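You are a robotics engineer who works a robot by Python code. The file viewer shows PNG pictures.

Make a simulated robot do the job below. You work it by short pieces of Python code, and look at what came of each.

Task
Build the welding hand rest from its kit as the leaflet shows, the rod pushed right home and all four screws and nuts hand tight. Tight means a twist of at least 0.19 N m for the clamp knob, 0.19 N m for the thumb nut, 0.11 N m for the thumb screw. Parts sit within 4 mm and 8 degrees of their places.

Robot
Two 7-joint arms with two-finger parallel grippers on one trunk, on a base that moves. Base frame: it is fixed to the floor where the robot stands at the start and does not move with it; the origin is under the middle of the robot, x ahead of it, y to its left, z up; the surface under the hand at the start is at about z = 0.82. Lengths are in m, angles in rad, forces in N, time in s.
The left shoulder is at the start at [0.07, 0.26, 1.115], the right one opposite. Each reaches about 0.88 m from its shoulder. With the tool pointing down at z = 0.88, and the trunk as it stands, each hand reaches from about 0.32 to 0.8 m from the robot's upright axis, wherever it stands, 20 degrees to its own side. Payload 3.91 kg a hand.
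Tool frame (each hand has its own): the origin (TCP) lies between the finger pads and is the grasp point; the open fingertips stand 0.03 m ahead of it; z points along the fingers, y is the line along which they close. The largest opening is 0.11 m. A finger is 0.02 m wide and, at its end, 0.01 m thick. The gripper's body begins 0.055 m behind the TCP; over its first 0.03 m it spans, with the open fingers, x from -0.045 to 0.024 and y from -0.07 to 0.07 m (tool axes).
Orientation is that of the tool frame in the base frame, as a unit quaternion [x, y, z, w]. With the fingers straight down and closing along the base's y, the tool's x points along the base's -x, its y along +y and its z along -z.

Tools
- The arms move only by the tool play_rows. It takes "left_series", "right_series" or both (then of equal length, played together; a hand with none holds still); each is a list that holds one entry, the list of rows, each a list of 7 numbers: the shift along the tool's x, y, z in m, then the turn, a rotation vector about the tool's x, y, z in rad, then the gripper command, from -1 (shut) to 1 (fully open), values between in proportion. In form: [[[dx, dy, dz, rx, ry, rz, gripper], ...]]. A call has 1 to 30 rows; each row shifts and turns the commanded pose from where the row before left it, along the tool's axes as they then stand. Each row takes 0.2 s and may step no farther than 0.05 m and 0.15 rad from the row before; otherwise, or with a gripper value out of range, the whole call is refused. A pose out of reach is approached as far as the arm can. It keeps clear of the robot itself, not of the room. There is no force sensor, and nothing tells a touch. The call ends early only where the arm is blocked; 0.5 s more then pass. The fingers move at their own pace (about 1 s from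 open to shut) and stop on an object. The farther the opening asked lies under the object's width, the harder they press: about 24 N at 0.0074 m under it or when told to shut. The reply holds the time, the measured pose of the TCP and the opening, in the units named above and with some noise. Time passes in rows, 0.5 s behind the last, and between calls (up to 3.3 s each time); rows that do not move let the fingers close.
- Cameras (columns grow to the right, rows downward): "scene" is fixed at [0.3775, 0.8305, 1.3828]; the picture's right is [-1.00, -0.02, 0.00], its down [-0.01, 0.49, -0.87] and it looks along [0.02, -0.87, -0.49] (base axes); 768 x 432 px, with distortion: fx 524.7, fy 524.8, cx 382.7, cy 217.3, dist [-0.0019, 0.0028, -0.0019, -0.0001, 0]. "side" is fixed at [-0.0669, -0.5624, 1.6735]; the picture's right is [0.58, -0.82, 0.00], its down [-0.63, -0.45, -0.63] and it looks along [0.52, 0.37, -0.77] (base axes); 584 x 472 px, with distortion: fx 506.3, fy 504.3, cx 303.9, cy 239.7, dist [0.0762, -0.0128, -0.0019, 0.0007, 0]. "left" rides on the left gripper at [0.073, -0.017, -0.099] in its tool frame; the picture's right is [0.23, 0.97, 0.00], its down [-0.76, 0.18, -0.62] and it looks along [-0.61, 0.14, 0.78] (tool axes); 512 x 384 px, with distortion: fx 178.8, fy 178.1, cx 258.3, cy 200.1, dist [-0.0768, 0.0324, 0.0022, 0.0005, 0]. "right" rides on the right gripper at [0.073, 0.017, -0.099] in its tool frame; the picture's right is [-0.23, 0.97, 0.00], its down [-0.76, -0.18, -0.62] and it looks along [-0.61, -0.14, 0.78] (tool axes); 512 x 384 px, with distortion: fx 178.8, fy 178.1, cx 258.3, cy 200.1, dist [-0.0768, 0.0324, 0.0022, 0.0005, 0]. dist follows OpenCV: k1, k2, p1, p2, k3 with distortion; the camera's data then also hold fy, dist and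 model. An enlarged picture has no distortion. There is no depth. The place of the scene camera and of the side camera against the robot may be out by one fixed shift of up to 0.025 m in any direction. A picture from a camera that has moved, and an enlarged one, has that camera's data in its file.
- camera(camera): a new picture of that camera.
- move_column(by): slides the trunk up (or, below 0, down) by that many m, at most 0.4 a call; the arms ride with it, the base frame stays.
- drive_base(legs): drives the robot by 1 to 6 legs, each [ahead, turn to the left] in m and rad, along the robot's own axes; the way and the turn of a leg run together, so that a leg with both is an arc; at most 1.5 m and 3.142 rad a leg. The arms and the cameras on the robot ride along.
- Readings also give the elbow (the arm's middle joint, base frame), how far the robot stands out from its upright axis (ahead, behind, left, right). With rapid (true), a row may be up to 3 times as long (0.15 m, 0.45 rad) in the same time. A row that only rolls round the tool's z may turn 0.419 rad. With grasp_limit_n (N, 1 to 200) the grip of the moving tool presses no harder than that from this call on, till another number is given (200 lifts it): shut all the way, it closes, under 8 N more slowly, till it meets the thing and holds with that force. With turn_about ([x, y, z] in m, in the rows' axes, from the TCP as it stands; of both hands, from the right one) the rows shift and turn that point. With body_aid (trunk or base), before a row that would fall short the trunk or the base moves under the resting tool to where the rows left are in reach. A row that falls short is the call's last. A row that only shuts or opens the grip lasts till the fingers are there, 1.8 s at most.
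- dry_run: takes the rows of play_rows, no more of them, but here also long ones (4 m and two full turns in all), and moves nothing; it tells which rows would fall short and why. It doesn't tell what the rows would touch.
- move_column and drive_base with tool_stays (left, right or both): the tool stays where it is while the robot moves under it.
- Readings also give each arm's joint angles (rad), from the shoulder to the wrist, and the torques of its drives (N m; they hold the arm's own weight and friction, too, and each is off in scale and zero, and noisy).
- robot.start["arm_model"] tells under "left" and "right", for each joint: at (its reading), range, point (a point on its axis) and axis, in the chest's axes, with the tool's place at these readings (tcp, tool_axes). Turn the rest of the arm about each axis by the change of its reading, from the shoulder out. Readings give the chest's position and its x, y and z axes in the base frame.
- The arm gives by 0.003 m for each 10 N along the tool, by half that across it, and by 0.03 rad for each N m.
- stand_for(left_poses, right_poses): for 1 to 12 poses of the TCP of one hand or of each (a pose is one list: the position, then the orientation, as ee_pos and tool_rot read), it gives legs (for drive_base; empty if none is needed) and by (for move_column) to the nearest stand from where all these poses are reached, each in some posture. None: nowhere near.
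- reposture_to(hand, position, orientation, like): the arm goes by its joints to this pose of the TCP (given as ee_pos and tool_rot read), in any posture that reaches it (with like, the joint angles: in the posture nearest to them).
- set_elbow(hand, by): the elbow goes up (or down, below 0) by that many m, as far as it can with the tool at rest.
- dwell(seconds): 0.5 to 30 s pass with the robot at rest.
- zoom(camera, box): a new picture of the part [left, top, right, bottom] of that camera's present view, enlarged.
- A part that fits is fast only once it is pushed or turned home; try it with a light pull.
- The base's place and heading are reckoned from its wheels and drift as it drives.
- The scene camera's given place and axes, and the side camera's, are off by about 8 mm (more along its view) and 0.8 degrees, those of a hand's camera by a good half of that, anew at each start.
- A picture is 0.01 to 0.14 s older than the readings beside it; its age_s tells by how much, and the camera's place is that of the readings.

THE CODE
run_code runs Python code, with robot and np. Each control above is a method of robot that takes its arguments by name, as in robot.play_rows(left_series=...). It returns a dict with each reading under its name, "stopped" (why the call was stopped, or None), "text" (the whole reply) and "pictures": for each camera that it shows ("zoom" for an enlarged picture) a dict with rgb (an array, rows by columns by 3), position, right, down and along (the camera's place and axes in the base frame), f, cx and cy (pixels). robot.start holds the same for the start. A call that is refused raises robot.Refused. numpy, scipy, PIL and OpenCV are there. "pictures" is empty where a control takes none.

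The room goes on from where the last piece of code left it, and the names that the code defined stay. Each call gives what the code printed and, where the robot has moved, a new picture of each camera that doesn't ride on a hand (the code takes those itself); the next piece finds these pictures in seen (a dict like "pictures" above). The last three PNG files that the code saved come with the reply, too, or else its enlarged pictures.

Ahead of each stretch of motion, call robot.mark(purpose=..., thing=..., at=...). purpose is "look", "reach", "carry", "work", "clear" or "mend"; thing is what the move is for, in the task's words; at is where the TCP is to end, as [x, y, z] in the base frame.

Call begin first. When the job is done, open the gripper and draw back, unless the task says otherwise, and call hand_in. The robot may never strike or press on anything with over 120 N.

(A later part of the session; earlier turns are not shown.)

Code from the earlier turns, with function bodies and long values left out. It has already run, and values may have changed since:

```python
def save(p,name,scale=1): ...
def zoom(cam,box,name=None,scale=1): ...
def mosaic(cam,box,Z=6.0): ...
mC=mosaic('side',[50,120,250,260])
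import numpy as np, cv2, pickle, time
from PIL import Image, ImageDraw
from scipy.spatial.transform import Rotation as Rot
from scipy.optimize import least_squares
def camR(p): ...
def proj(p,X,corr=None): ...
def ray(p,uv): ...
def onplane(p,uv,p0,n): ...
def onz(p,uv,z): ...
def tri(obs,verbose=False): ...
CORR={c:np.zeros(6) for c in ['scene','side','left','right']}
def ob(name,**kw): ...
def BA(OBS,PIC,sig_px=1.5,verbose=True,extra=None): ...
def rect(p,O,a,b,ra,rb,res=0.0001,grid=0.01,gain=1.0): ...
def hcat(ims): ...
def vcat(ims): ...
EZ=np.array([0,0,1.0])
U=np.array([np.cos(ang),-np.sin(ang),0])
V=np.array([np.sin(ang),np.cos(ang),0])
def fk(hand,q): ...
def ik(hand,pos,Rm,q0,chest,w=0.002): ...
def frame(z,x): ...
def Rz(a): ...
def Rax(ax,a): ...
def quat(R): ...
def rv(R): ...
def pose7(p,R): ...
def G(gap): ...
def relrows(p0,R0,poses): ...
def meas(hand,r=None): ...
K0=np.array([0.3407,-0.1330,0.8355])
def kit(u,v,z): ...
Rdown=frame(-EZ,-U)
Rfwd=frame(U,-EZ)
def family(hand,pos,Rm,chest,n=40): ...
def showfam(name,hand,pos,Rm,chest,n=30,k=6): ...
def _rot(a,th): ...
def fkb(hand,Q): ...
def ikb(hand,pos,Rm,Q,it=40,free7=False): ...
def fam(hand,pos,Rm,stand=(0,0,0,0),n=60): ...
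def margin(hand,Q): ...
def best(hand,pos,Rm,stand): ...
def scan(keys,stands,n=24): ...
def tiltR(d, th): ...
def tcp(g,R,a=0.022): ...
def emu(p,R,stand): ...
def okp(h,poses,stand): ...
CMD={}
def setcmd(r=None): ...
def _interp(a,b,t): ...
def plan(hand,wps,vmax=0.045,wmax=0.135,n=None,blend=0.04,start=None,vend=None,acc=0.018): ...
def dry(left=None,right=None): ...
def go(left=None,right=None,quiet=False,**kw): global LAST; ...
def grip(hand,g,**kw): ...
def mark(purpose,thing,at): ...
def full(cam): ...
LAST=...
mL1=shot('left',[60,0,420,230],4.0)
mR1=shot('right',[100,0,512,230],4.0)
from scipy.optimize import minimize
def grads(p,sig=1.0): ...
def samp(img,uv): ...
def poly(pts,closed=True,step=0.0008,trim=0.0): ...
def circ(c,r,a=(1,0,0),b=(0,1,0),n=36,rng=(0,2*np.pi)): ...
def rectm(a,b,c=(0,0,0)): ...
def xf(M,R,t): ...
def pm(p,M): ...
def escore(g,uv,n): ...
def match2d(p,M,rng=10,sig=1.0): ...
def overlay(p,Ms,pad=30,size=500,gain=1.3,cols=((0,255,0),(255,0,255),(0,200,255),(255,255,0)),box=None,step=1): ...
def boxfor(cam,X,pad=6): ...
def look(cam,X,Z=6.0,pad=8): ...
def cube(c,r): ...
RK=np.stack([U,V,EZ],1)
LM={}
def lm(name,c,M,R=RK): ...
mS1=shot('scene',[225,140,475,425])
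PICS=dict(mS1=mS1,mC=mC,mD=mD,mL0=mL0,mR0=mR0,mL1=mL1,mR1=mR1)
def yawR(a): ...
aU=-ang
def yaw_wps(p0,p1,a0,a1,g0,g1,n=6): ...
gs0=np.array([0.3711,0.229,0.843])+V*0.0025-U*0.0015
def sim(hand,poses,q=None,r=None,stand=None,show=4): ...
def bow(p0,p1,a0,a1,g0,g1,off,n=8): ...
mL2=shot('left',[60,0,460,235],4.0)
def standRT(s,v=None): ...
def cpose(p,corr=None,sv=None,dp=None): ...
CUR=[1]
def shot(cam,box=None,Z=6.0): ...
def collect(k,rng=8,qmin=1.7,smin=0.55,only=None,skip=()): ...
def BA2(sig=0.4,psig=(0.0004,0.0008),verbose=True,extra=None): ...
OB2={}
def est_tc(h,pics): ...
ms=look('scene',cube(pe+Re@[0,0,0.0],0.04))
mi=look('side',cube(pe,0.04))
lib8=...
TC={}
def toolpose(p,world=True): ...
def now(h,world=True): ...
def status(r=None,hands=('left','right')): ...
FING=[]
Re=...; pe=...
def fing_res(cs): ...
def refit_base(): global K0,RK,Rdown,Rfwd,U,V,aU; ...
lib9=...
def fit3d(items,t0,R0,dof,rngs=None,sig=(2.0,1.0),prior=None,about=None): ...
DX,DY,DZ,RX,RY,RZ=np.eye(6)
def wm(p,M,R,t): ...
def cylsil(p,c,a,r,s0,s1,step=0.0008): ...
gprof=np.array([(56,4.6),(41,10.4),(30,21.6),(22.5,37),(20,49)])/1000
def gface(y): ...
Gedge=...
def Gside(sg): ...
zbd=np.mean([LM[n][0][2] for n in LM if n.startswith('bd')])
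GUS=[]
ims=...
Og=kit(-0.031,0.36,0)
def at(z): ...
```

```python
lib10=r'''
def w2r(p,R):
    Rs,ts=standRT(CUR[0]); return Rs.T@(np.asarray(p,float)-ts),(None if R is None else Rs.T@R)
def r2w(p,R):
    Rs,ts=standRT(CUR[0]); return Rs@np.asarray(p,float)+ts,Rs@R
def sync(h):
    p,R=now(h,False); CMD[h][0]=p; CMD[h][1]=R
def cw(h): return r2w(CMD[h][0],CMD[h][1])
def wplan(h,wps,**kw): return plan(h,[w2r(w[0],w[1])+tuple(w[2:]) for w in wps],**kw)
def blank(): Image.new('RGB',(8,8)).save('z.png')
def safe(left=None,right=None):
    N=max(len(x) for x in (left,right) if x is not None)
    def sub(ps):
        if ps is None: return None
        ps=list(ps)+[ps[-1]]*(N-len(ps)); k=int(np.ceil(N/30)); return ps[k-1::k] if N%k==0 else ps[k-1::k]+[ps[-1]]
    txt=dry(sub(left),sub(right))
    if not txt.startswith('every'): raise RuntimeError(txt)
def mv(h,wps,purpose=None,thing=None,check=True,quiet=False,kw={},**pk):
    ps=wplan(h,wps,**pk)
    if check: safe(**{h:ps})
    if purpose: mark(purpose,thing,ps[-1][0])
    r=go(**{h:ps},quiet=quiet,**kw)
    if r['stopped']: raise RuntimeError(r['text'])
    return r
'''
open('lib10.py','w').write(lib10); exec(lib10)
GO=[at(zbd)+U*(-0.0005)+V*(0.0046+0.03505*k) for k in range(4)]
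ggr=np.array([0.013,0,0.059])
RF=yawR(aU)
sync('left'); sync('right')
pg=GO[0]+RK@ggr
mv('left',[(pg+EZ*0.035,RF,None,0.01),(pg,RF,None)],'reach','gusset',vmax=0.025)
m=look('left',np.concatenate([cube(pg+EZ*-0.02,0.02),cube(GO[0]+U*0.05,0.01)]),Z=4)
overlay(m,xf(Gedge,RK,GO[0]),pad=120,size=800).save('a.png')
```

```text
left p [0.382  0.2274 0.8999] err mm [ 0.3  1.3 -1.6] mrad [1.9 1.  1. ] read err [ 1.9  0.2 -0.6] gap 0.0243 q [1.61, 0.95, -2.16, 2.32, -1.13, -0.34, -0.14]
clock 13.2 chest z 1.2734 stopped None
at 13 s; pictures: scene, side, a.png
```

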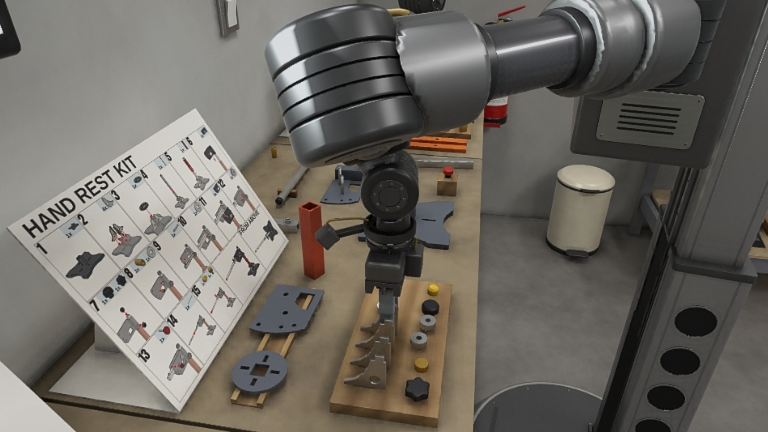

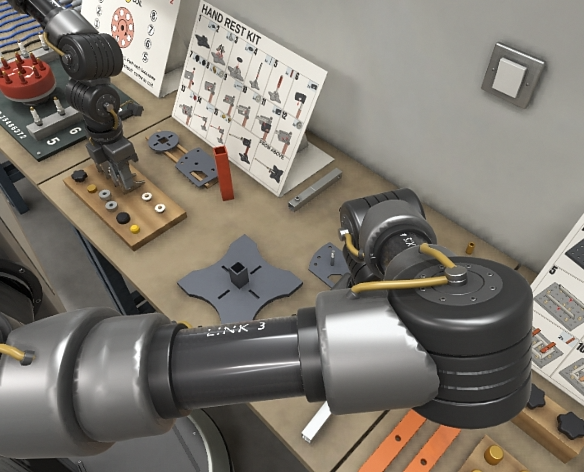

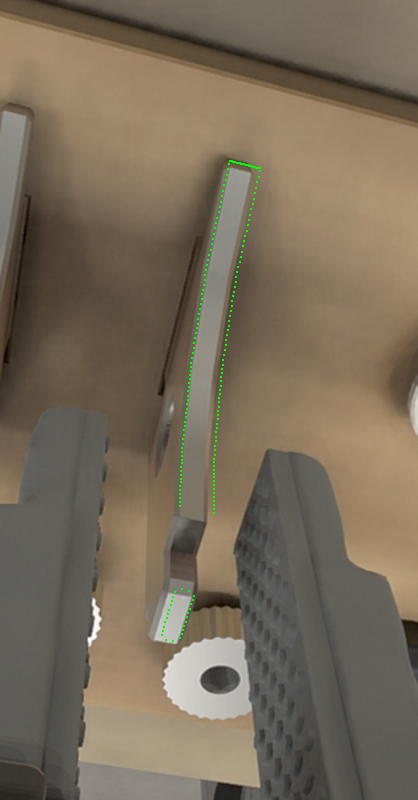

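```python
def locate(p,only=None,skip=(),rng=10,qmin=1.6,psig=(0.001,0.0015),verbose=True):
    p.pop('dp',None); PICS['_t']=p; o=collect('_t',rng=rng,qmin=qmin,only=only,skip=skip); OB2.pop('_t'); PICS.pop('_t')
    ns=list(o); X=np.array([LM[n][0] for n in ns]); uv=np.array([o[n] for n in ns])
    def res(d,raw=False):
        R,t=cpose(p,dp=d); Y=(X-t)@R; e=p['f']*Y[:,:2]/Y[:,2:]+[p['cx'],p['cy']]-uv
        if raw: return e
        e=e/np.hypot(0.3,p['f']/Y[:,2:]*0.00008); e=e/(1+(e**2).sum(1,keepdims=True)/6)**0.42
        return np.concatenate([e.ravel(),d/np.repeat(psig,3)])
    s=least_squares(res,np.zeros(6),x_scale=1e-3); p['dp']=s.x
    if verbose: print('locate dp',np.round(s.x*1000,1),dict(zip(ns,np.round(np.linalg.norm(res(s.x,True),axis=1),1).tolist())))
    return s.x
for i in range(3):
    m=shot('left',[60,0,460,200],3.0); print(toolpose(m)[0],meas('left')[0],LAST['clock'],LAST['chest position']); locate(m); print('  located',toolpose(m)[0],rv(toolpose(m)[1]@RF.T)*1000,'target',pg)
    if i<2: LAST=robot.dwell(seconds=0.5)
blank()
```

```text
[0.382  0.2274 0.8999] [0.3836 0.2263 0.9008] 13.2 [-0.0501, 0.0082, 1.2734]
locate dp [ 0.5 -1.   0.2  0.8  0.1 -1. ] {'bd+1+1': 0.4, 'bd+1-1': 0.4, 'bd-1+1': 4.6, 'bd-1-1': 0.6, 'nut1': 0.2, 'tscrew': 0.3, 'wash1': 0.2, 'wash2': 0.3}
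  located [0.3824 0.2265 0.9001] [ 2.7249  1.1798 -0.026 ] target [0.3817 0.2261 0.9014]
[0.3819 0.2274 0.9   ] [0.3834 0.2263 0.9009] 13.7 [-0.0501, 0.0083, 1.2734]
locate dp [ 0.5 -1.   0.3  1.1  0.2 -1.3] {'bd+1+1': 0.5, 'bd+1-1': 0.4, 'bd-1+1': 4.4, 'bd-1-1': 0.7, 'nut1': 0.2, 'tscrew': 0.4, 'wash1': 0.2, 'wash2': 0.2}
  located [0.3823 0.2266 0.9003] [ 2.299   1.3315 -0.1675] target [0.3817 0.2261 0.9014]
[0.3819 0.2275 0.9   ] [0.3835 0.2264 0.901 ] 14.2 [-0.0501, 0.0084, 1.2734]
locate dp [ 0.5 -1.   0.3  0.9  0.1 -1. ] {'bd+1+1': 0.5, 'bd+1-1': 0.4, 'bd-1+1': 4.3, 'bd-1-1': 0.6, 'nut1': 0.2, 'tscrew': 0.4, 'wash1': 0.2, 'wash2': 0.3}
  located [0.3824 0.2266 0.9003] [2.0323 1.3111 0.1456] target [0.3817 0.2261 0.9014]
at 14 s; pictures: scene, side, z.png
```

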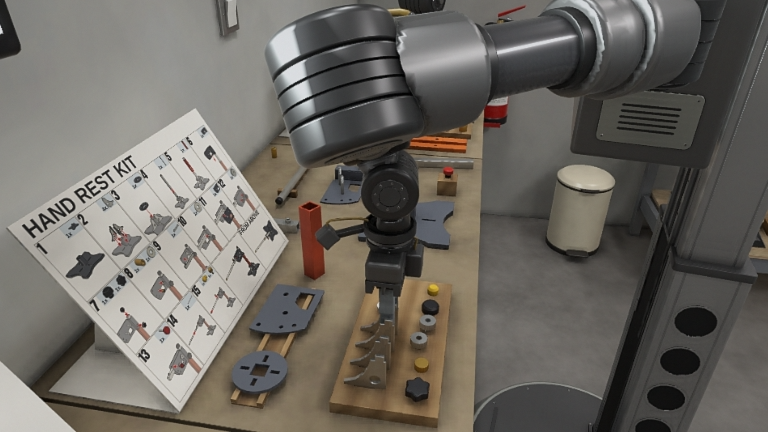

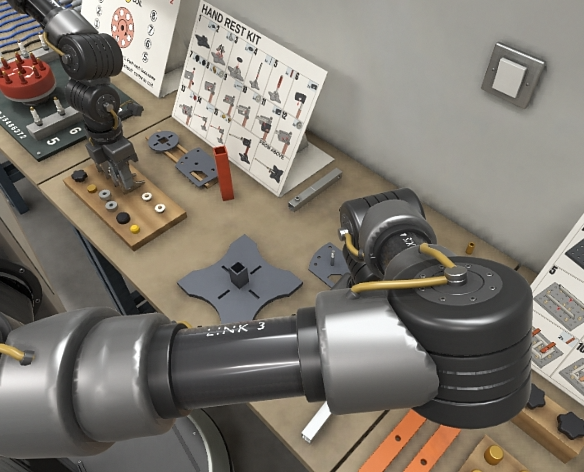

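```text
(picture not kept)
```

```python
def reloc(h,m):
    p,R=w2r(*toolpose(m)); d=(p-CMD[h][0])*1000,rv(R@CMD[h][1].T)*1000; CMD[h][0]=p; CMD[h][1]=R; print('reloc',h,np.round(d[0],2),np.round(d[1],1))
reloc('left',m); PICS['mL3']=m; collect('mL3',rng=4,qmin=1.25,skip=('bd-1+1',))
pt,Rt=toolpose(m)
mark('reach','gusset',pt); grip('left',-1)
# gusset in the tool frame (centred by the fingers)
Rg=RF.T@RK; tg=Rt.T@(GO[0]-pt); print(tg); tg[1]=0
def gus_tool(k,dz=0,dr=0):
    Rk=RK@Rz(k*np.pi/2); o=K0+Rk@[0.014+dr,0,dz]; R=Rk@Rg.T; return o-R@tg,R
def gus_carry(k,sgn=1):
    p0,R0=cw('left'); a=aU+sgn*k*np.pi/2 if k<3 else aU-np.pi/2
    ph,Rh=gus_tool(k,0.017,0.001); pa,_=gus_tool(k,0.075,0.006)
    top=p0+EZ*0.07; mid=(top+pa)/2+EZ*0.012
    return [(p0+EZ*0.02,R0,-1,0.005),(top,yawR(aU+(a-aU)*0.1),-1,0.04),(mid,yawR(aU+(a-aU)*0.55),-1,0.04),(pa+EZ*0.012,Rh,-1,0.03),(ph,Rh,-1)]
mv('left',gus_carry(0),'carry','gusset')
m=shot('left',[60,0,460,220],4.0); locate(m,only=[n for n in LM if n[:2] in('sl','bc','so','hd','hw')])
pt,Rt=toolpose(m); ph,Rh=gus_tool(0,0.017,0.001); print((pt-ph)*1000,rv(Rt@Rh.T)*1000)
ms=look('scene',cube(kit(0.035,0,0.035),0.04)); mi=look('side',cube(kit(0.035,0,0.035),0.04))
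save(m,'a.png',0.7); hcat([overlay(p,xf(Gside(s),Rt@Rg,pt+Rt@tg),pad=110,size=800) for p,s in ((ms,1),(mi,-1))]).save('b.png')
```

```text
reloc left [ 0.68  0.54 -1.14] [2.  1.3 0.1]
left p [0.3828 0.2269 0.9004] err mm [0.5 0.3 0.1] mrad [-2.6 -8.   0.9] read err [ 0.9 -0.5  0.6] gap 0.005 q [1.61, 0.95, -2.16, 2.32, -1.13, -0.36, -0.13]
clock 15.0 chest z 1.2734 stopped None
[-0.0135  0.0008  0.0579]
left p [ 0.3683 -0.1405  0.9118] err mm [0.5 0.8 2.6] mrad [-4.2 -6.6  1.4] read err [1.4 0.7 2.8] gap 0.005 q [1.63, -0.07, -1.98, 1.68, -1.15, 0.01, 0.33]
clock 18.3 chest z 1.2637 stopped None
locate dp [-1.  -0.3 -0.2 -0.6 -0.4  0.2] {'slot1': 0.4, 'slot3': 0.3, 'bc+1+1': 2.7, 'bc+1-1': 3.0, 'bc-1+1': 0.2, 'hd_3': 0.3, 'hwin': 3.6}
[-0.4164  0.4042  2.4022] [-4.8121 -6.9831  1.5798]
at 18 s; pictures: scene, side, a.png, b.png
```

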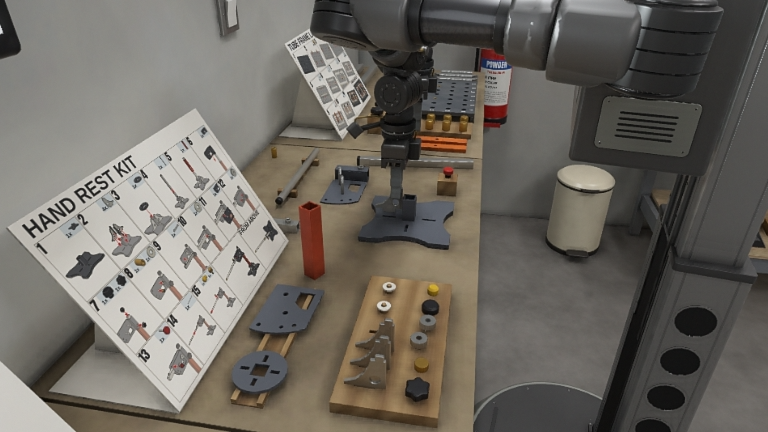

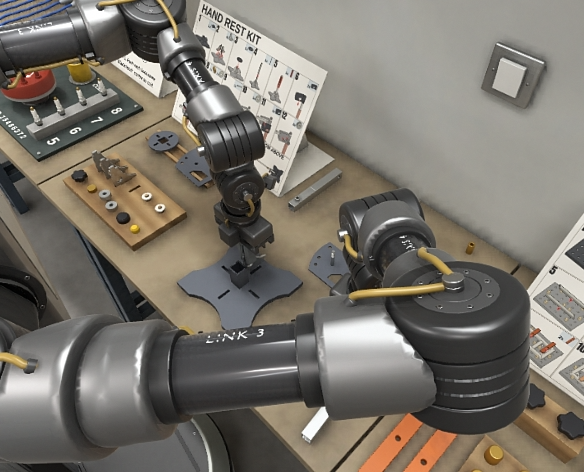

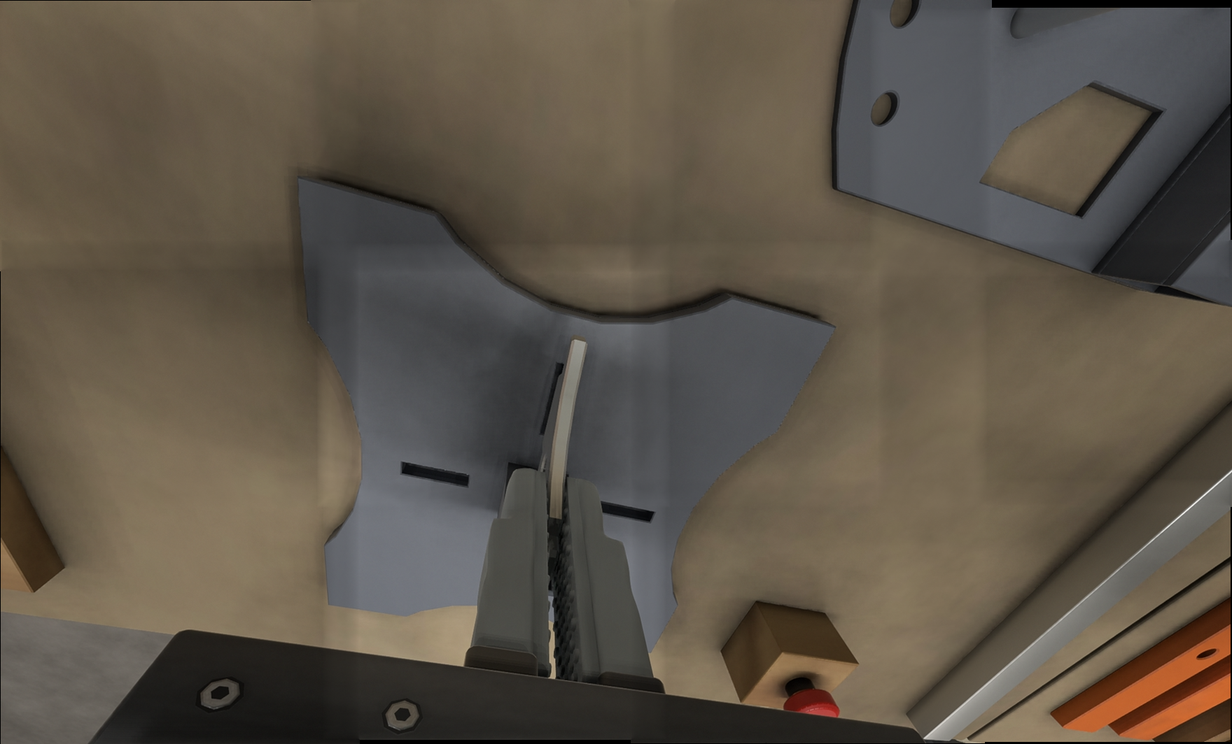

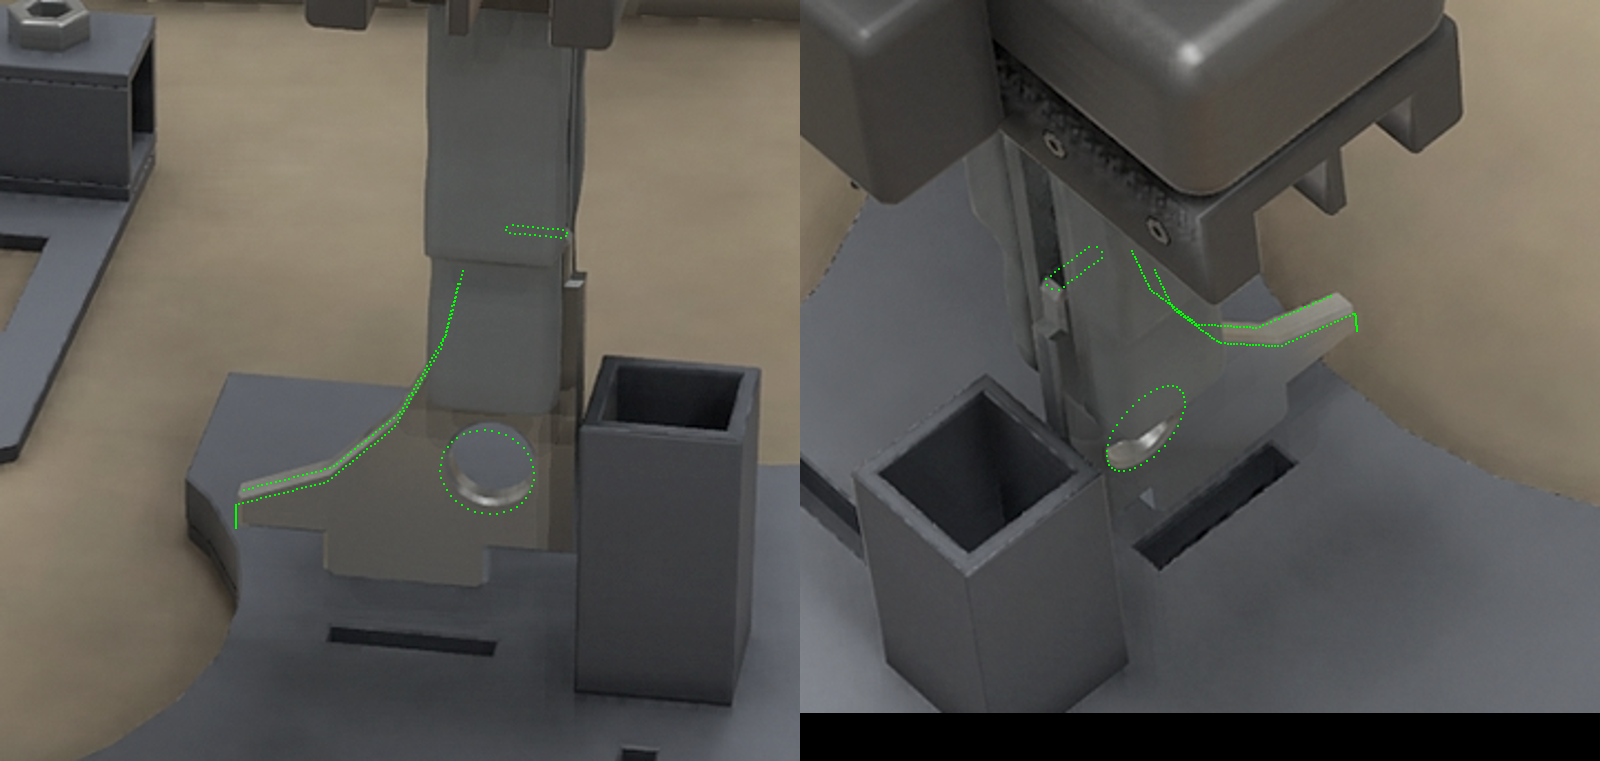

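```python
hcat([rect(ms,kit(0,0.0025,0),U,EZ,(.005,.078),(-.003,.05),0.0001,gain=1.8,grid=0.005),rect(mi,kit(0,-0.0025,0),U,EZ,(.005,.078),(-.003,.05),0.0001,gain=1.8,grid=0.005),rect(m,kit(0,0,0.0205+0.0046),V,U,(-.012,.012),(.025,.078),0.0001,gain=1.5,grid=0.005)]).save('a.png')
print(RK.T@(pt+Rt@tg-K0), rv(RK.T@Rt@Rg))
```

```text
[0.015  0.0001 0.0193] [-0.0036 -0.0077  0.0016]
at 18 s; pictures: a.png
```

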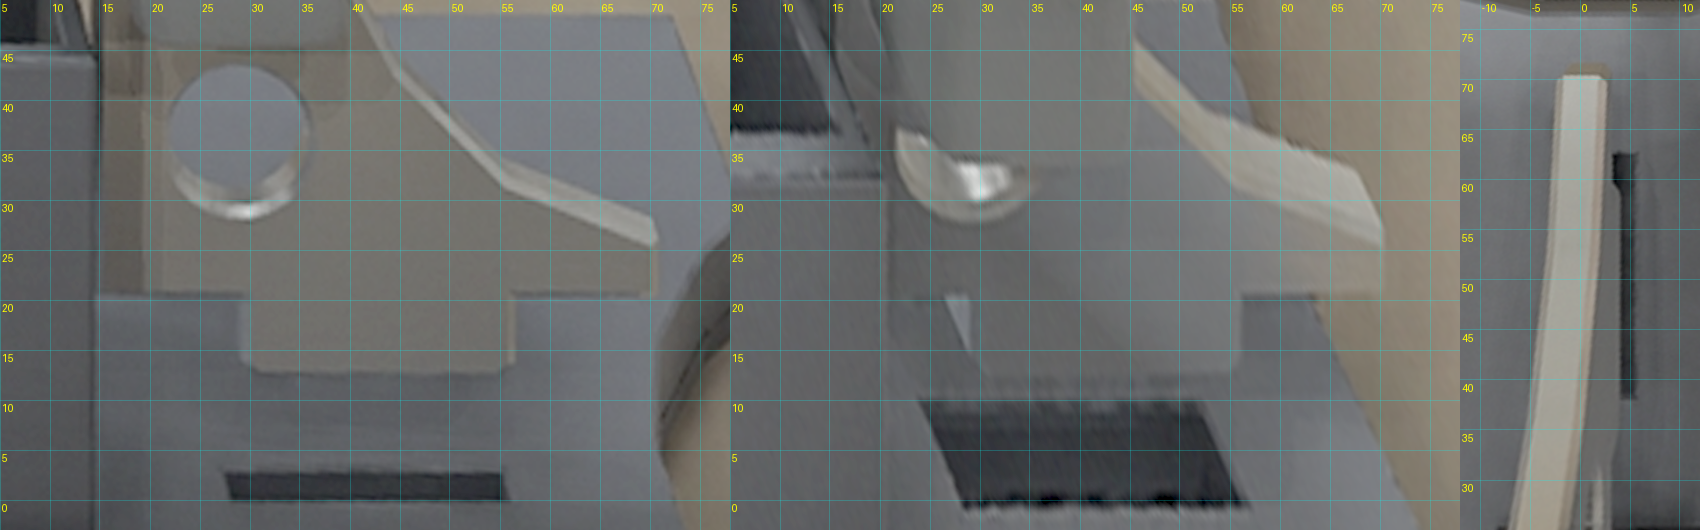

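```python
def delta(h,tnow,Rnow,tdes,Rdes):
    """hand pose (world) that takes a held thing from its present pose to the wanted one"""
    p,R=cw(h); D=Rdes@Rnow.T; return tdes+D@(p-tnow),D@R
reloc('left',m)
tn=kit(0.0146,0.0001,0.0206); Rn=RK@Rot.from_rotvec([-0.0036,-0.006,0.0016]).as_matrix()
p1,R1=delta('left',tn,Rn,kit(0.014,0,0.0115),RK); p2,_=delta('left',tn,Rn,kit(0.014,0,-0.0015),RK)
mv('left',[(p1,R1,-1,0.002),(p2,R1,-1)],'carry','gusset',vmax=0.006,wmax=0.05,acc=0.004)
print(LAST['left_joint torques'])
ms=look('scene',cube(kit(0.035,0,0.025),0.04)); mi=look('side',cube(kit(0.035,0,0.025),0.04))
hcat([rect(ms,kit(0,0.0025,0),U,EZ,(.005,.078),(-.005,.04),0.0001,gain=1.8,grid=0.005),rect(mi,kit(0,-0.0025,0),U,EZ,(.005,.078),(-.005,.04),0.0001,gain=1.8,grid=0.005)]).save('a.png')
```

```text
reloc left [-0.42  0.4   2.4 ] [-4.8 -7.   1.6]
left p [ 0.3668 -0.1408  0.8928] err mm [-0.3  0.3  3.4] mrad [-1.3 -1.7  2.8] read err [0.1 0.4 2.9] gap 0.005 q [1.6, -0.08, -2.02, 1.65, -1.12, -0.0, 0.31]
clock 19.7 chest z 1.2623 stopped None
[19.38, -0.04, 6.01, -0.8, 0.2, -0.13, 0.04]
at 20 s; pictures: scene, side, a.png
```

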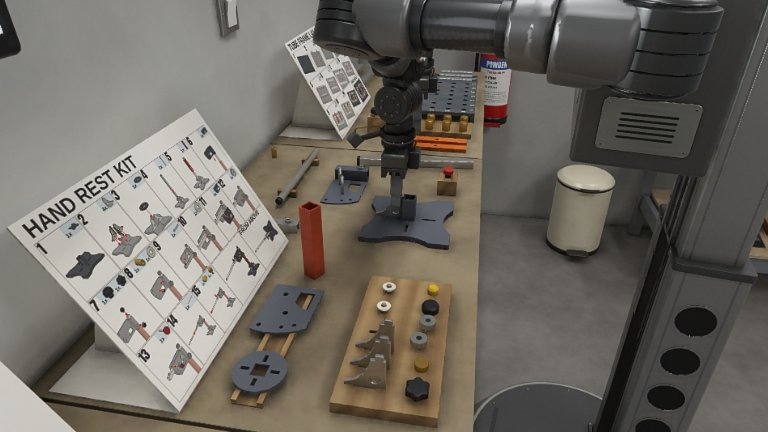

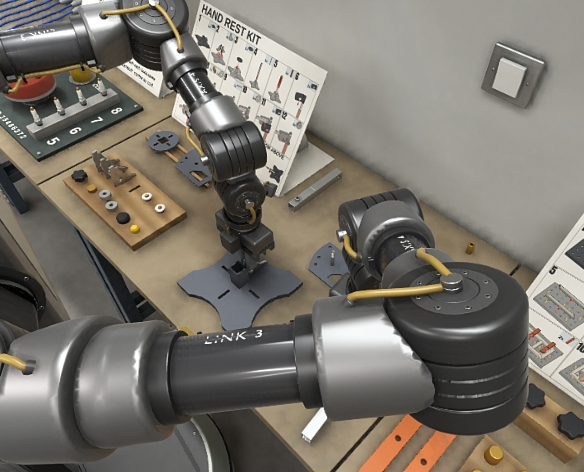

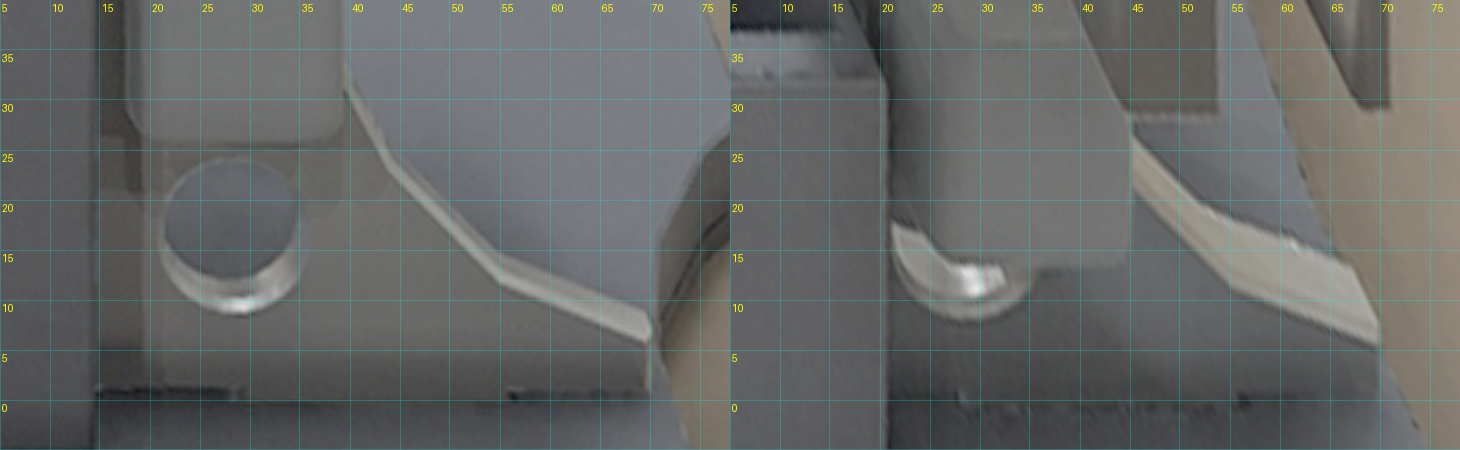

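```python
p,R=cw('left')
mv('left',[(p-EZ*0.003,R,-1)],'work','gusset',vmax=0.002,acc=0.002)
print(LAST['left_joint torques'])
ms=look('scene',cube(kit(0.035,0,0.025),0.04)); mi=look('side',cube(kit(0.035,0,0.025),0.04))
hcat([rect(ms,kit(0,0.0025,0),U,EZ,(.005,.078),(-.005,.04),0.0001,gain=1.8,grid=0.005),rect(mi,kit(0,-0.0025,0),U,EZ,(.005,.078),(-.005,.04),0.0001,gain=1.8,grid=0.005)]).save('a.png')
```

```text
left p [ 0.3667 -0.1407  0.8926] err mm [-0.4  0.4  6.2] mrad [-2.5 -2.7  2.8] read err [-0.   0.4  5.8] gap 0.005 q [1.6, -0.08, -2.02, 1.65, -1.12, -0.01, 0.31]
clock 20.5 chest z 1.2623 stopped None
[14.57, 0.24, 3.74, -1.02, 0.15, -0.11, -0.01]
at 21 s; pictures: scene, side, a.png
```

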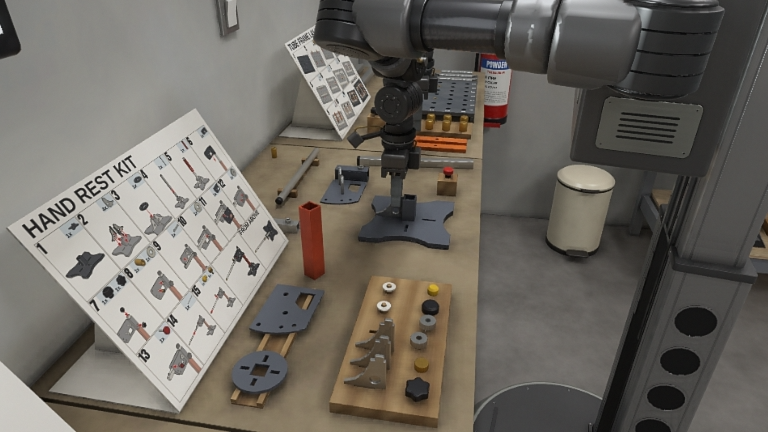

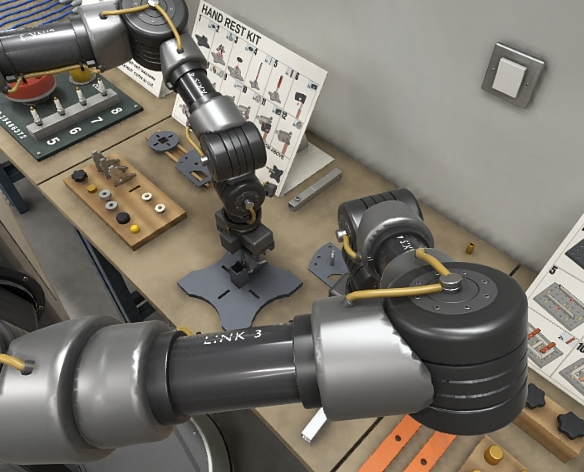

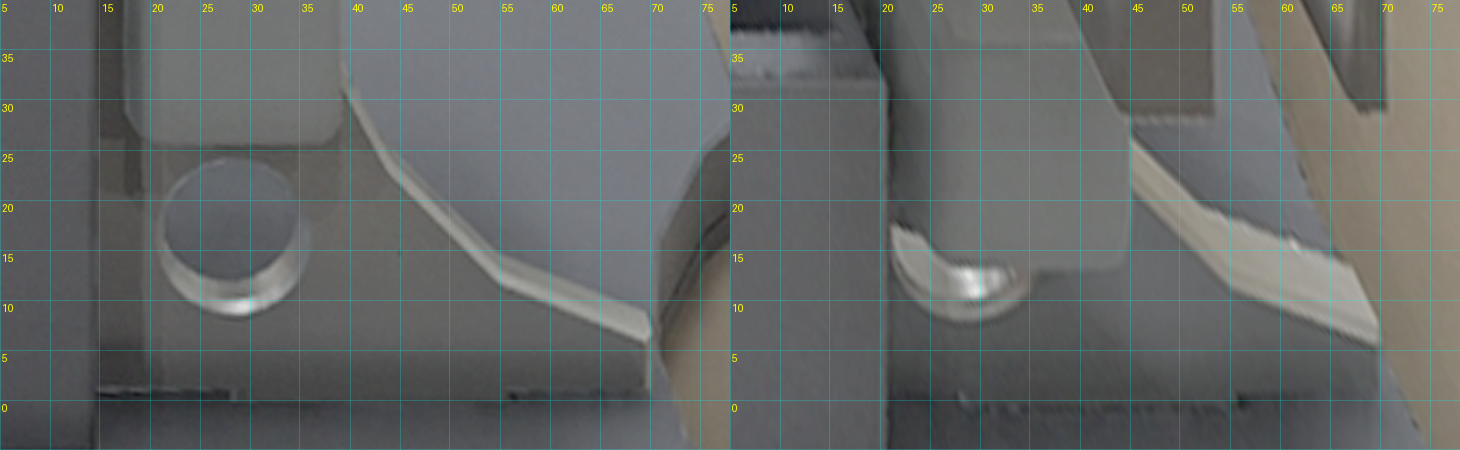

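```python
BOARD=[n for n in LM if n[:2] in('bd','nu','wa','ts','cv','cw','ds') and n!='bd-1+1']
BASE=['slot0','slot1','slot2','slot3','bc+1+1','bc+1-1','bc-1+1','bc-1-1','hd_1','hd_2','hd_3']
def gus_next(j,kprev,relax):
    p,R=cw('left'); a=aU+[0,np.pi/2,-np.pi,-np.pi/2][kprev]
    mark('clear','gusset',p+EZ*relax)
    go(left=[(*w2r(p+EZ*relax,R),-1),(*w2r(p+EZ*relax,R),G(0.024))],quiet=True)
    p=p+EZ*relax; pg=GO[j]+RK@ggr; up=p+EZ*0.065; hov=pg+EZ*0.06; g=G(0.024)
    mv('left',[(p+EZ*0.03,R,g,0.005),(up,yawR(a+(aU-a)*0.08),g,0.035),((up+hov)/2+EZ*0.02,yawR(a+(aU-a)*0.55),g,0.04),(hov+EZ*0.01,RF,g,0.025),(pg+EZ*0.03,RF,g,0.003),(pg,RF,g)],'reach','gusset')
    m=shot('left',[60,0,460,200],3.0); locate(m,only=BOARD); reloc('left',m)
    pt,Rt=toolpose(m); print('gusset in tool',Rt.T@(GO[j]-pt)); return m
m=gus_next(1,0,0.005)
ms=look('scene',cube(kit(0.035,0,0.025),0.04))
hcat([overlay(m,xf(Gedge,RK,GO[1]),pad=100,size=600),rect(ms,kit(0,0.0025,0),U,EZ,(.005,.078),(-.005,.065),0.00012,gain=1.8,grid=0.005)]).save('a.png')
```

```text
left p [0.3883 0.2614 0.9025] err mm [0.8 0.7 1.1] mrad [3.5 4.1 0.1] read err [ 1.2  0.2 -0.3] gap 0.0237 q [1.68, 1.08, -2.17, 2.33, -1.16, -0.29, -0.24]
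clock 24.8 chest z 1.2585 stopped None
locate dp [-0.2 -1.  -0.8  1.3  0.  -0.7] {'bd+1+1': 0.4, 'bd+1-1': 0.4, 'bd-1-1': 0.3, 'nut2': 0.6, 'wash1': 0.7, 'wash2': 0.4}
reloc left [ 0.59 -0.12  0.21] [ 4.9  4.1 -0.5]
gusset in tool [-0.0133  0.0002  0.0593]
at 25 s; pictures: scene, side, a.png
```

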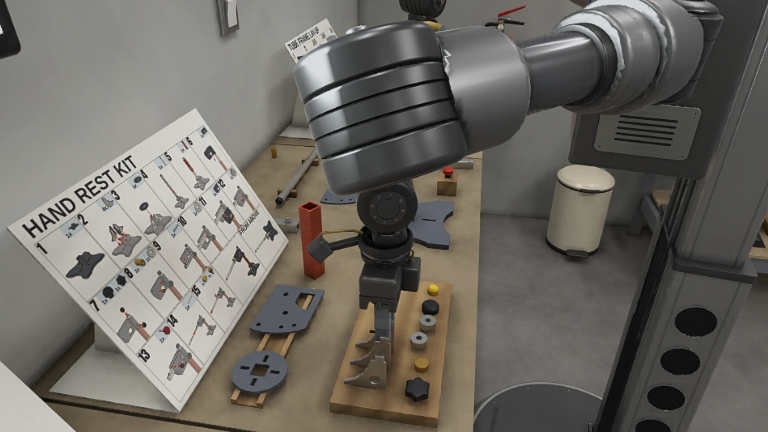

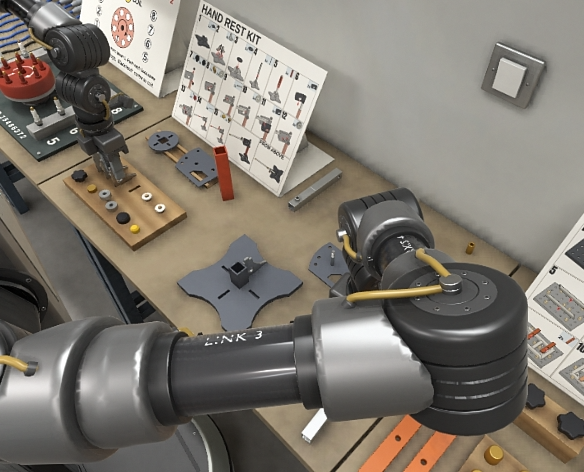

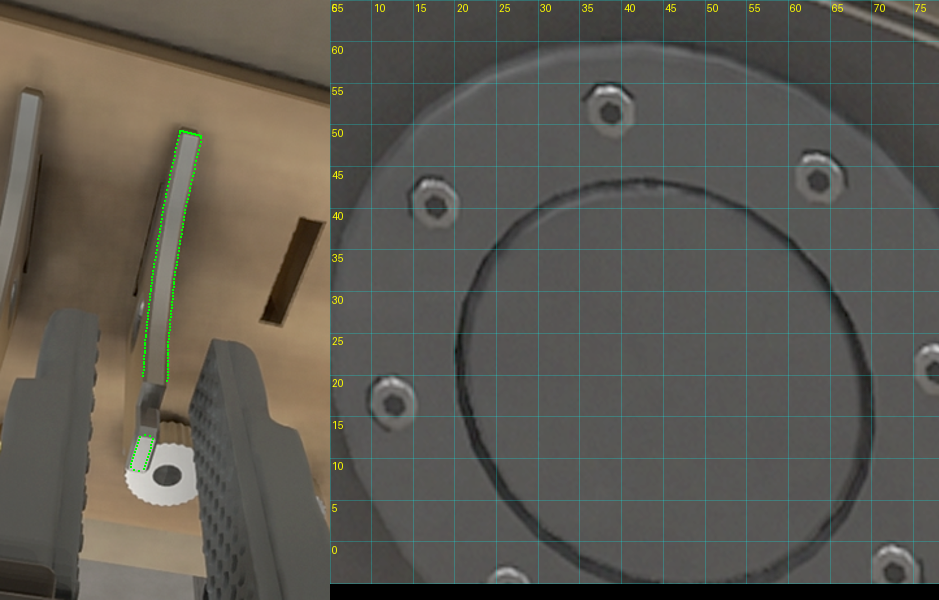

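```python
def gus_take(j,k,m):
    global tg
    pt,Rt=toolpose(m); mark('reach','gusset',pt); grip('left',-1,quiet=True)
    tg=Rt.T@(GO[j]-pt); tg[1]=0; tg[2]-=0.0004
    mv('left',gus_carry(k,-1 if k==2 else 1),'carry','gusset')
    return gus_check(k)
def gus_check(k):
    Rk=RK@Rz(k*np.pi/2); a,b=Rk[:,0],Rk[:,1]
    m=shot('left',[40,0,470,220],4.0); locate(m,only=[n for n in BASE if n!='slot%d'%k]); reloc('left',m)
    pt,Rt=toolpose(m); tn=pt+Rt@tg; Rn=Rt@Rg; o=Rk.T@(tn-K0); print('predicted',o*1000,rv(Rk.T@Rn)*1000)
    c=K0+a*0.04+EZ*0.03; ims=[]
    for cam in ('scene','side'):
        p=look(cam,cube(c,0.036)); sg=np.sign((cpose(p)[1]-c)@b)
        if cam=='scene' and k%2==1: ims.append(rect(p,K0+a*(0.042),b,EZ,(-.015,.015),(-.015,.045),0.0001,gain=1.8,grid=0.005))
        else: ims.append(rect(p,K0+b*0.0025*sg,a,EZ,(.008,.078),(-.015,.045),0.0001,gain=1.8,grid=0.005))
    ims.append(rect(m,K0+EZ*(o[2]+0.0053),b,a,(-.012,.012),(.02,.08),0.0001,gain=1.5,grid=0.005))
    hcat(ims).save('a.png'); return m,tn,Rn
m,tn,Rn=gus_take(1,3,m)
```

```text
left p [ 0.3326 -0.1643  0.9108] err mm [-2.4  0.2  0.6] mrad [-1.2  0.5  2. ] read err [-1.1  0.8  0.8] gap 0.0048 q [1.64, -0.17, -2.0, 1.68, -1.12, 0.02, -1.15]
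clock 29.6 chest z 1.263 stopped None
locate dp [ 0.2 -1.4 -0.5  0.8  0.4  1.3] {'slot2': 1.7, 'bc+1+1': 0.3, 'bc+1-1': 1.5, 'bc-1-1': 0.5, 'hd_2': 0.2, 'hd_3': 0.3}
reloc left [-2.36 -1.18  0.19] [-0.4  0.9  3.3]
predicted [16.5824 -2.2204 17.1877] [-0.7969 -0.4926  3.3023]
at 30 s; pictures: scene, side, a.png
```

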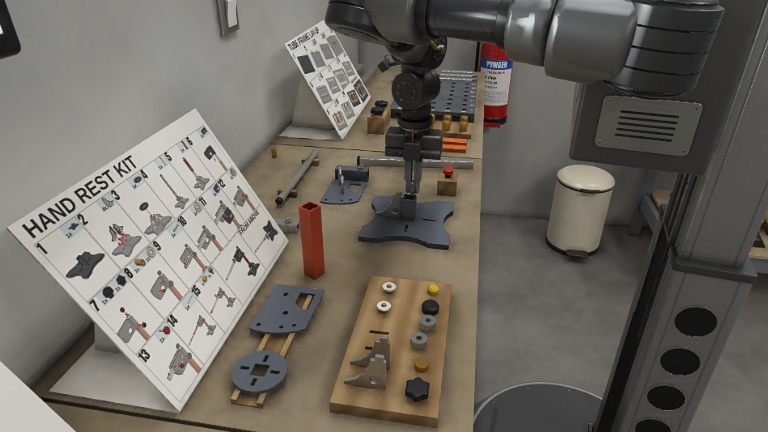

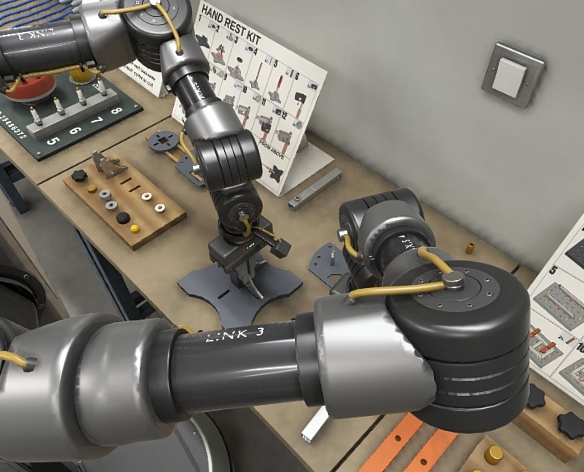

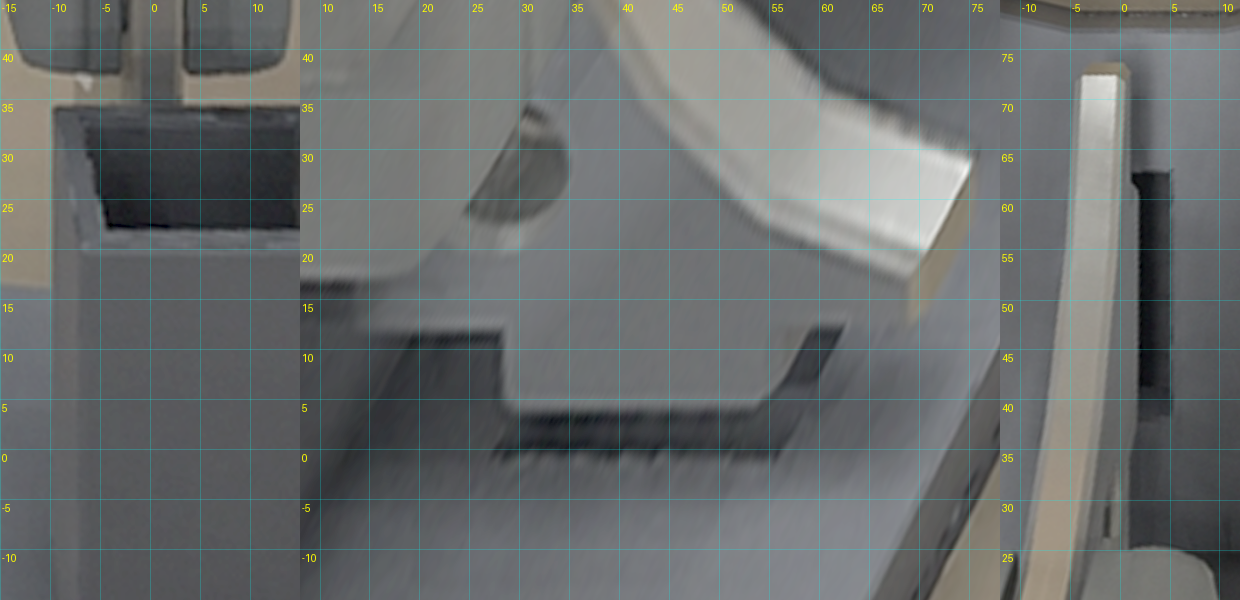

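```python
def gus_put(k,tn,Rn,over=0.003):
    Rk=RK@Rz(k*np.pi/2); a,b=Rk[:,0],Rk[:,1]
    p1,R1=delta('left',tn,Rn,K0+a*0.014+EZ*0.0105,Rk); p2,_=delta('left',tn,Rn,K0+a*0.014-EZ*over,Rk)
    mv('left',[(p1,R1,-1,0.0015),(p2,R1,-1)],'carry','gusset',vmax=0.005,wmax=0.05,acc=0.003)
    c=K0+a*0.04+EZ*0.02; ims=[]
    for cam in ('scene','side'):
        if cam=='scene' and k%2==1: continue
        p=look(cam,cube(c,0.036)); sg=np.sign((cpose(p)[1]-c)@b); ims.append(rect(p,K0+b*0.0025*sg,a,EZ,(.008,.078),(-.005,.035),0.0001,gain=1.8,grid=0.005))
    hcat(ims).save('a.png'); print('tcp height if seated',K0[2]+tg[2])
gus_put(3,tn,Rn)
```

```text
left p [ 0.3355 -0.1634  0.894 ] err mm [0.3 0.1 3.8] mrad [ 0.4 -4.3 -7.6] read err [1.8 2.2 3.6] gap 0.0048 q [1.61, -0.17, -2.03, 1.65, -1.11, 0.0, -1.18]
clock 31.1 chest z 1.2647 stopped None
tcp height if seated 0.8931721726055908
at 31 s; pictures: scene, side, a.png
```

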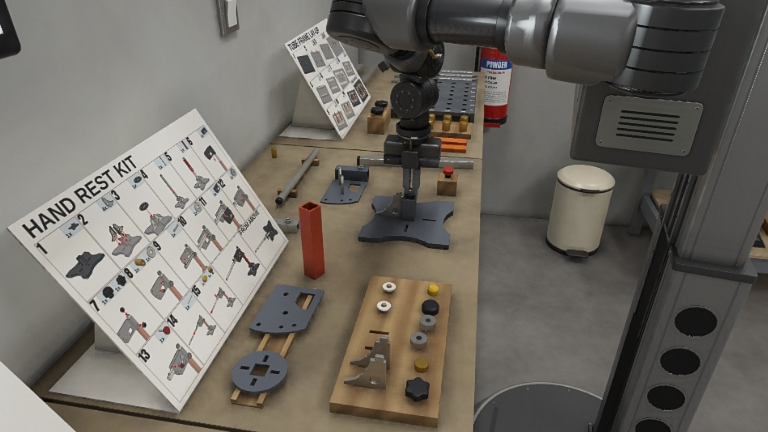

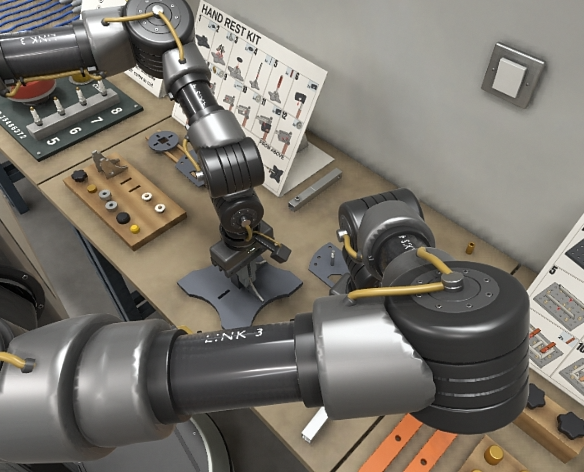

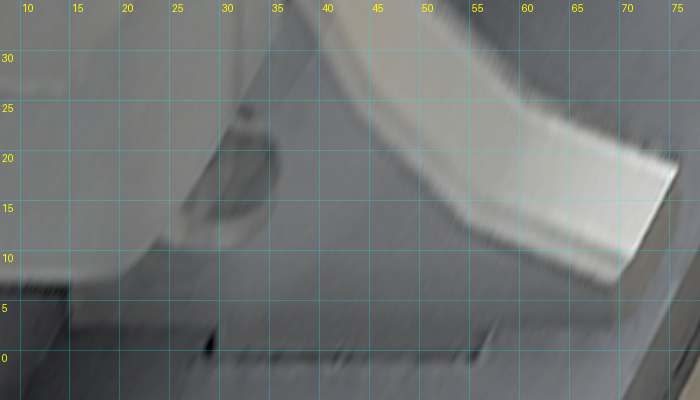

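```python
m=gus_next(2,3,0.003)
pt,Rt=toolpose(m); e=Rt.T@(GO[2]-pt)-[-0.013,0,0.059]
assert np.abs(e).max()<0.0025, e
im0=overlay(m,xf(Gedge,RK,GO[2]),pad=100,size=500); im0.save('b.png')
m,tn,Rn=gus_take(2,2,m)
```

```text
left p [0.3971 0.2962 0.9022] err mm [3.9 0.9 0.8] mrad [ 1.6 -2.2 -7.6] read err [4.7 0.6 1.8] gap 0.0235 q [1.67, 1.2, -2.15, 2.27, -1.16, -0.28, -0.42]
clock 35.9 chest z 1.2647 stopped None
locate dp [-0.3 -0.5  0.6  0.7 -0.2  0.6] {'bd+1+1': 0.4, 'bd+1-1': 0.3, 'nut1': 0.3, 'tscrew': 0.3, 'wash1': 0.4, 'wash2': 0.3}
reloc left [3.59 0.48 1.39] [ 2.3 -2.3 -7. ]
gusset in tool [-0.0166  0.0013  0.0604]
Traceback (most recent call last):
  File "code44", line 4, in <module>
    assert np.abs(e).max()<0.0025, e
           ^^^^^^^^^^^^^^^^^^^^^^
AssertionError: [-0.0036  0.0013  0.0014]
at 36 s; pictures: scene, side, 609_zoom.png, 610_zoom.png, 611_zoom.png
```

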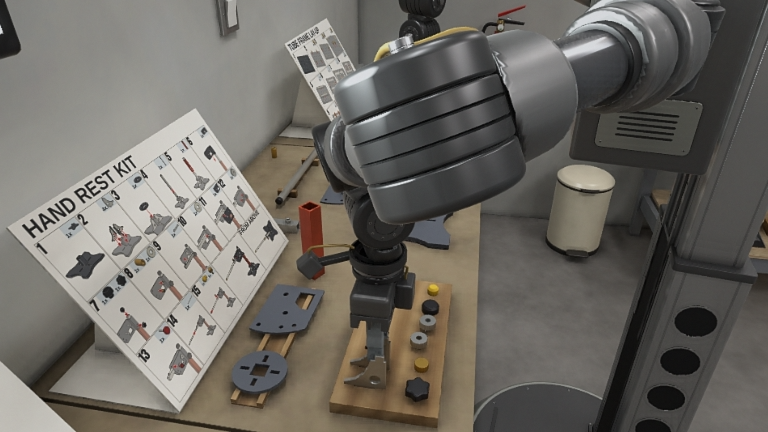

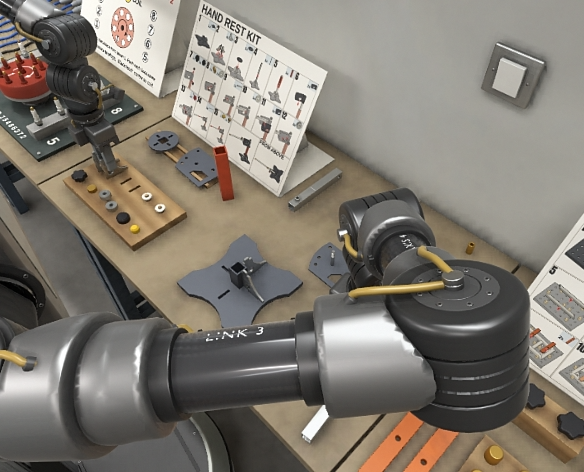

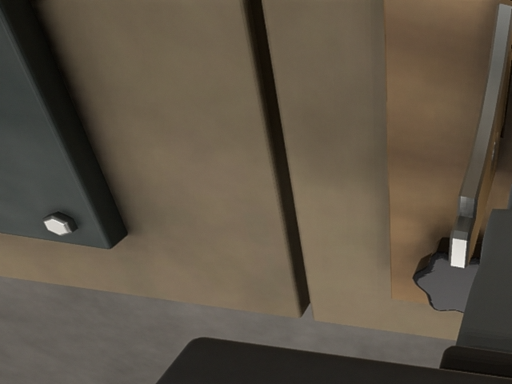

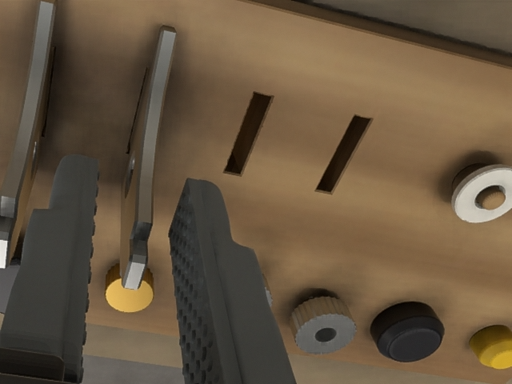

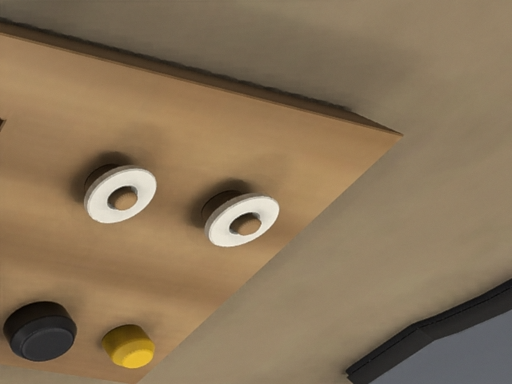

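```python
def reloc(h,m,gain=0.3):
    p,R=w2r(*toolpose(m)); dp=p-CMD[h][0]; dr=rv(R@CMD[h][1].T); print('off',h,np.round(dp*1000,2),np.round(dr*1000,1))
    CMD[h][0]=CMD[h][0]+gain*dp; CMD[h][1]=Rot.from_rotvec(dr*gain*0.5).as_matrix()@CMD[h][1]
m,tn,Rn=gus_take(2,2,m)
```

```text
left p [ 0.3094 -0.1302  0.911 ] err mm [ 0.8  1.2 -0.3] mrad [-6.8 -0.2  5.6] read err [ 2.4  1.5 -0.6] gap 0.0046 q [1.66, -0.12, -1.99, 1.87, -1.13, -0.04, -2.59]
clock 42.7 chest z 1.258 stopped None
locate dp [-0.3 -0.5 -0.1  0.   0.4 -0.9] {'slot1': 1.2, 'slot3': 0.1, 'bc+1-1': 0.1, 'bc-1+1': 0.2, 'bc-1-1': 7.5, 'hd_3': 9.5}
off left [ 0.48  0.57 -0.39] [-6.8  0.2  4.6]
predicted [14.5699 -0.3134 16.6263] [6.7299 0.8998 4.6265]
at 43 s; pictures: scene, side, a.png
```

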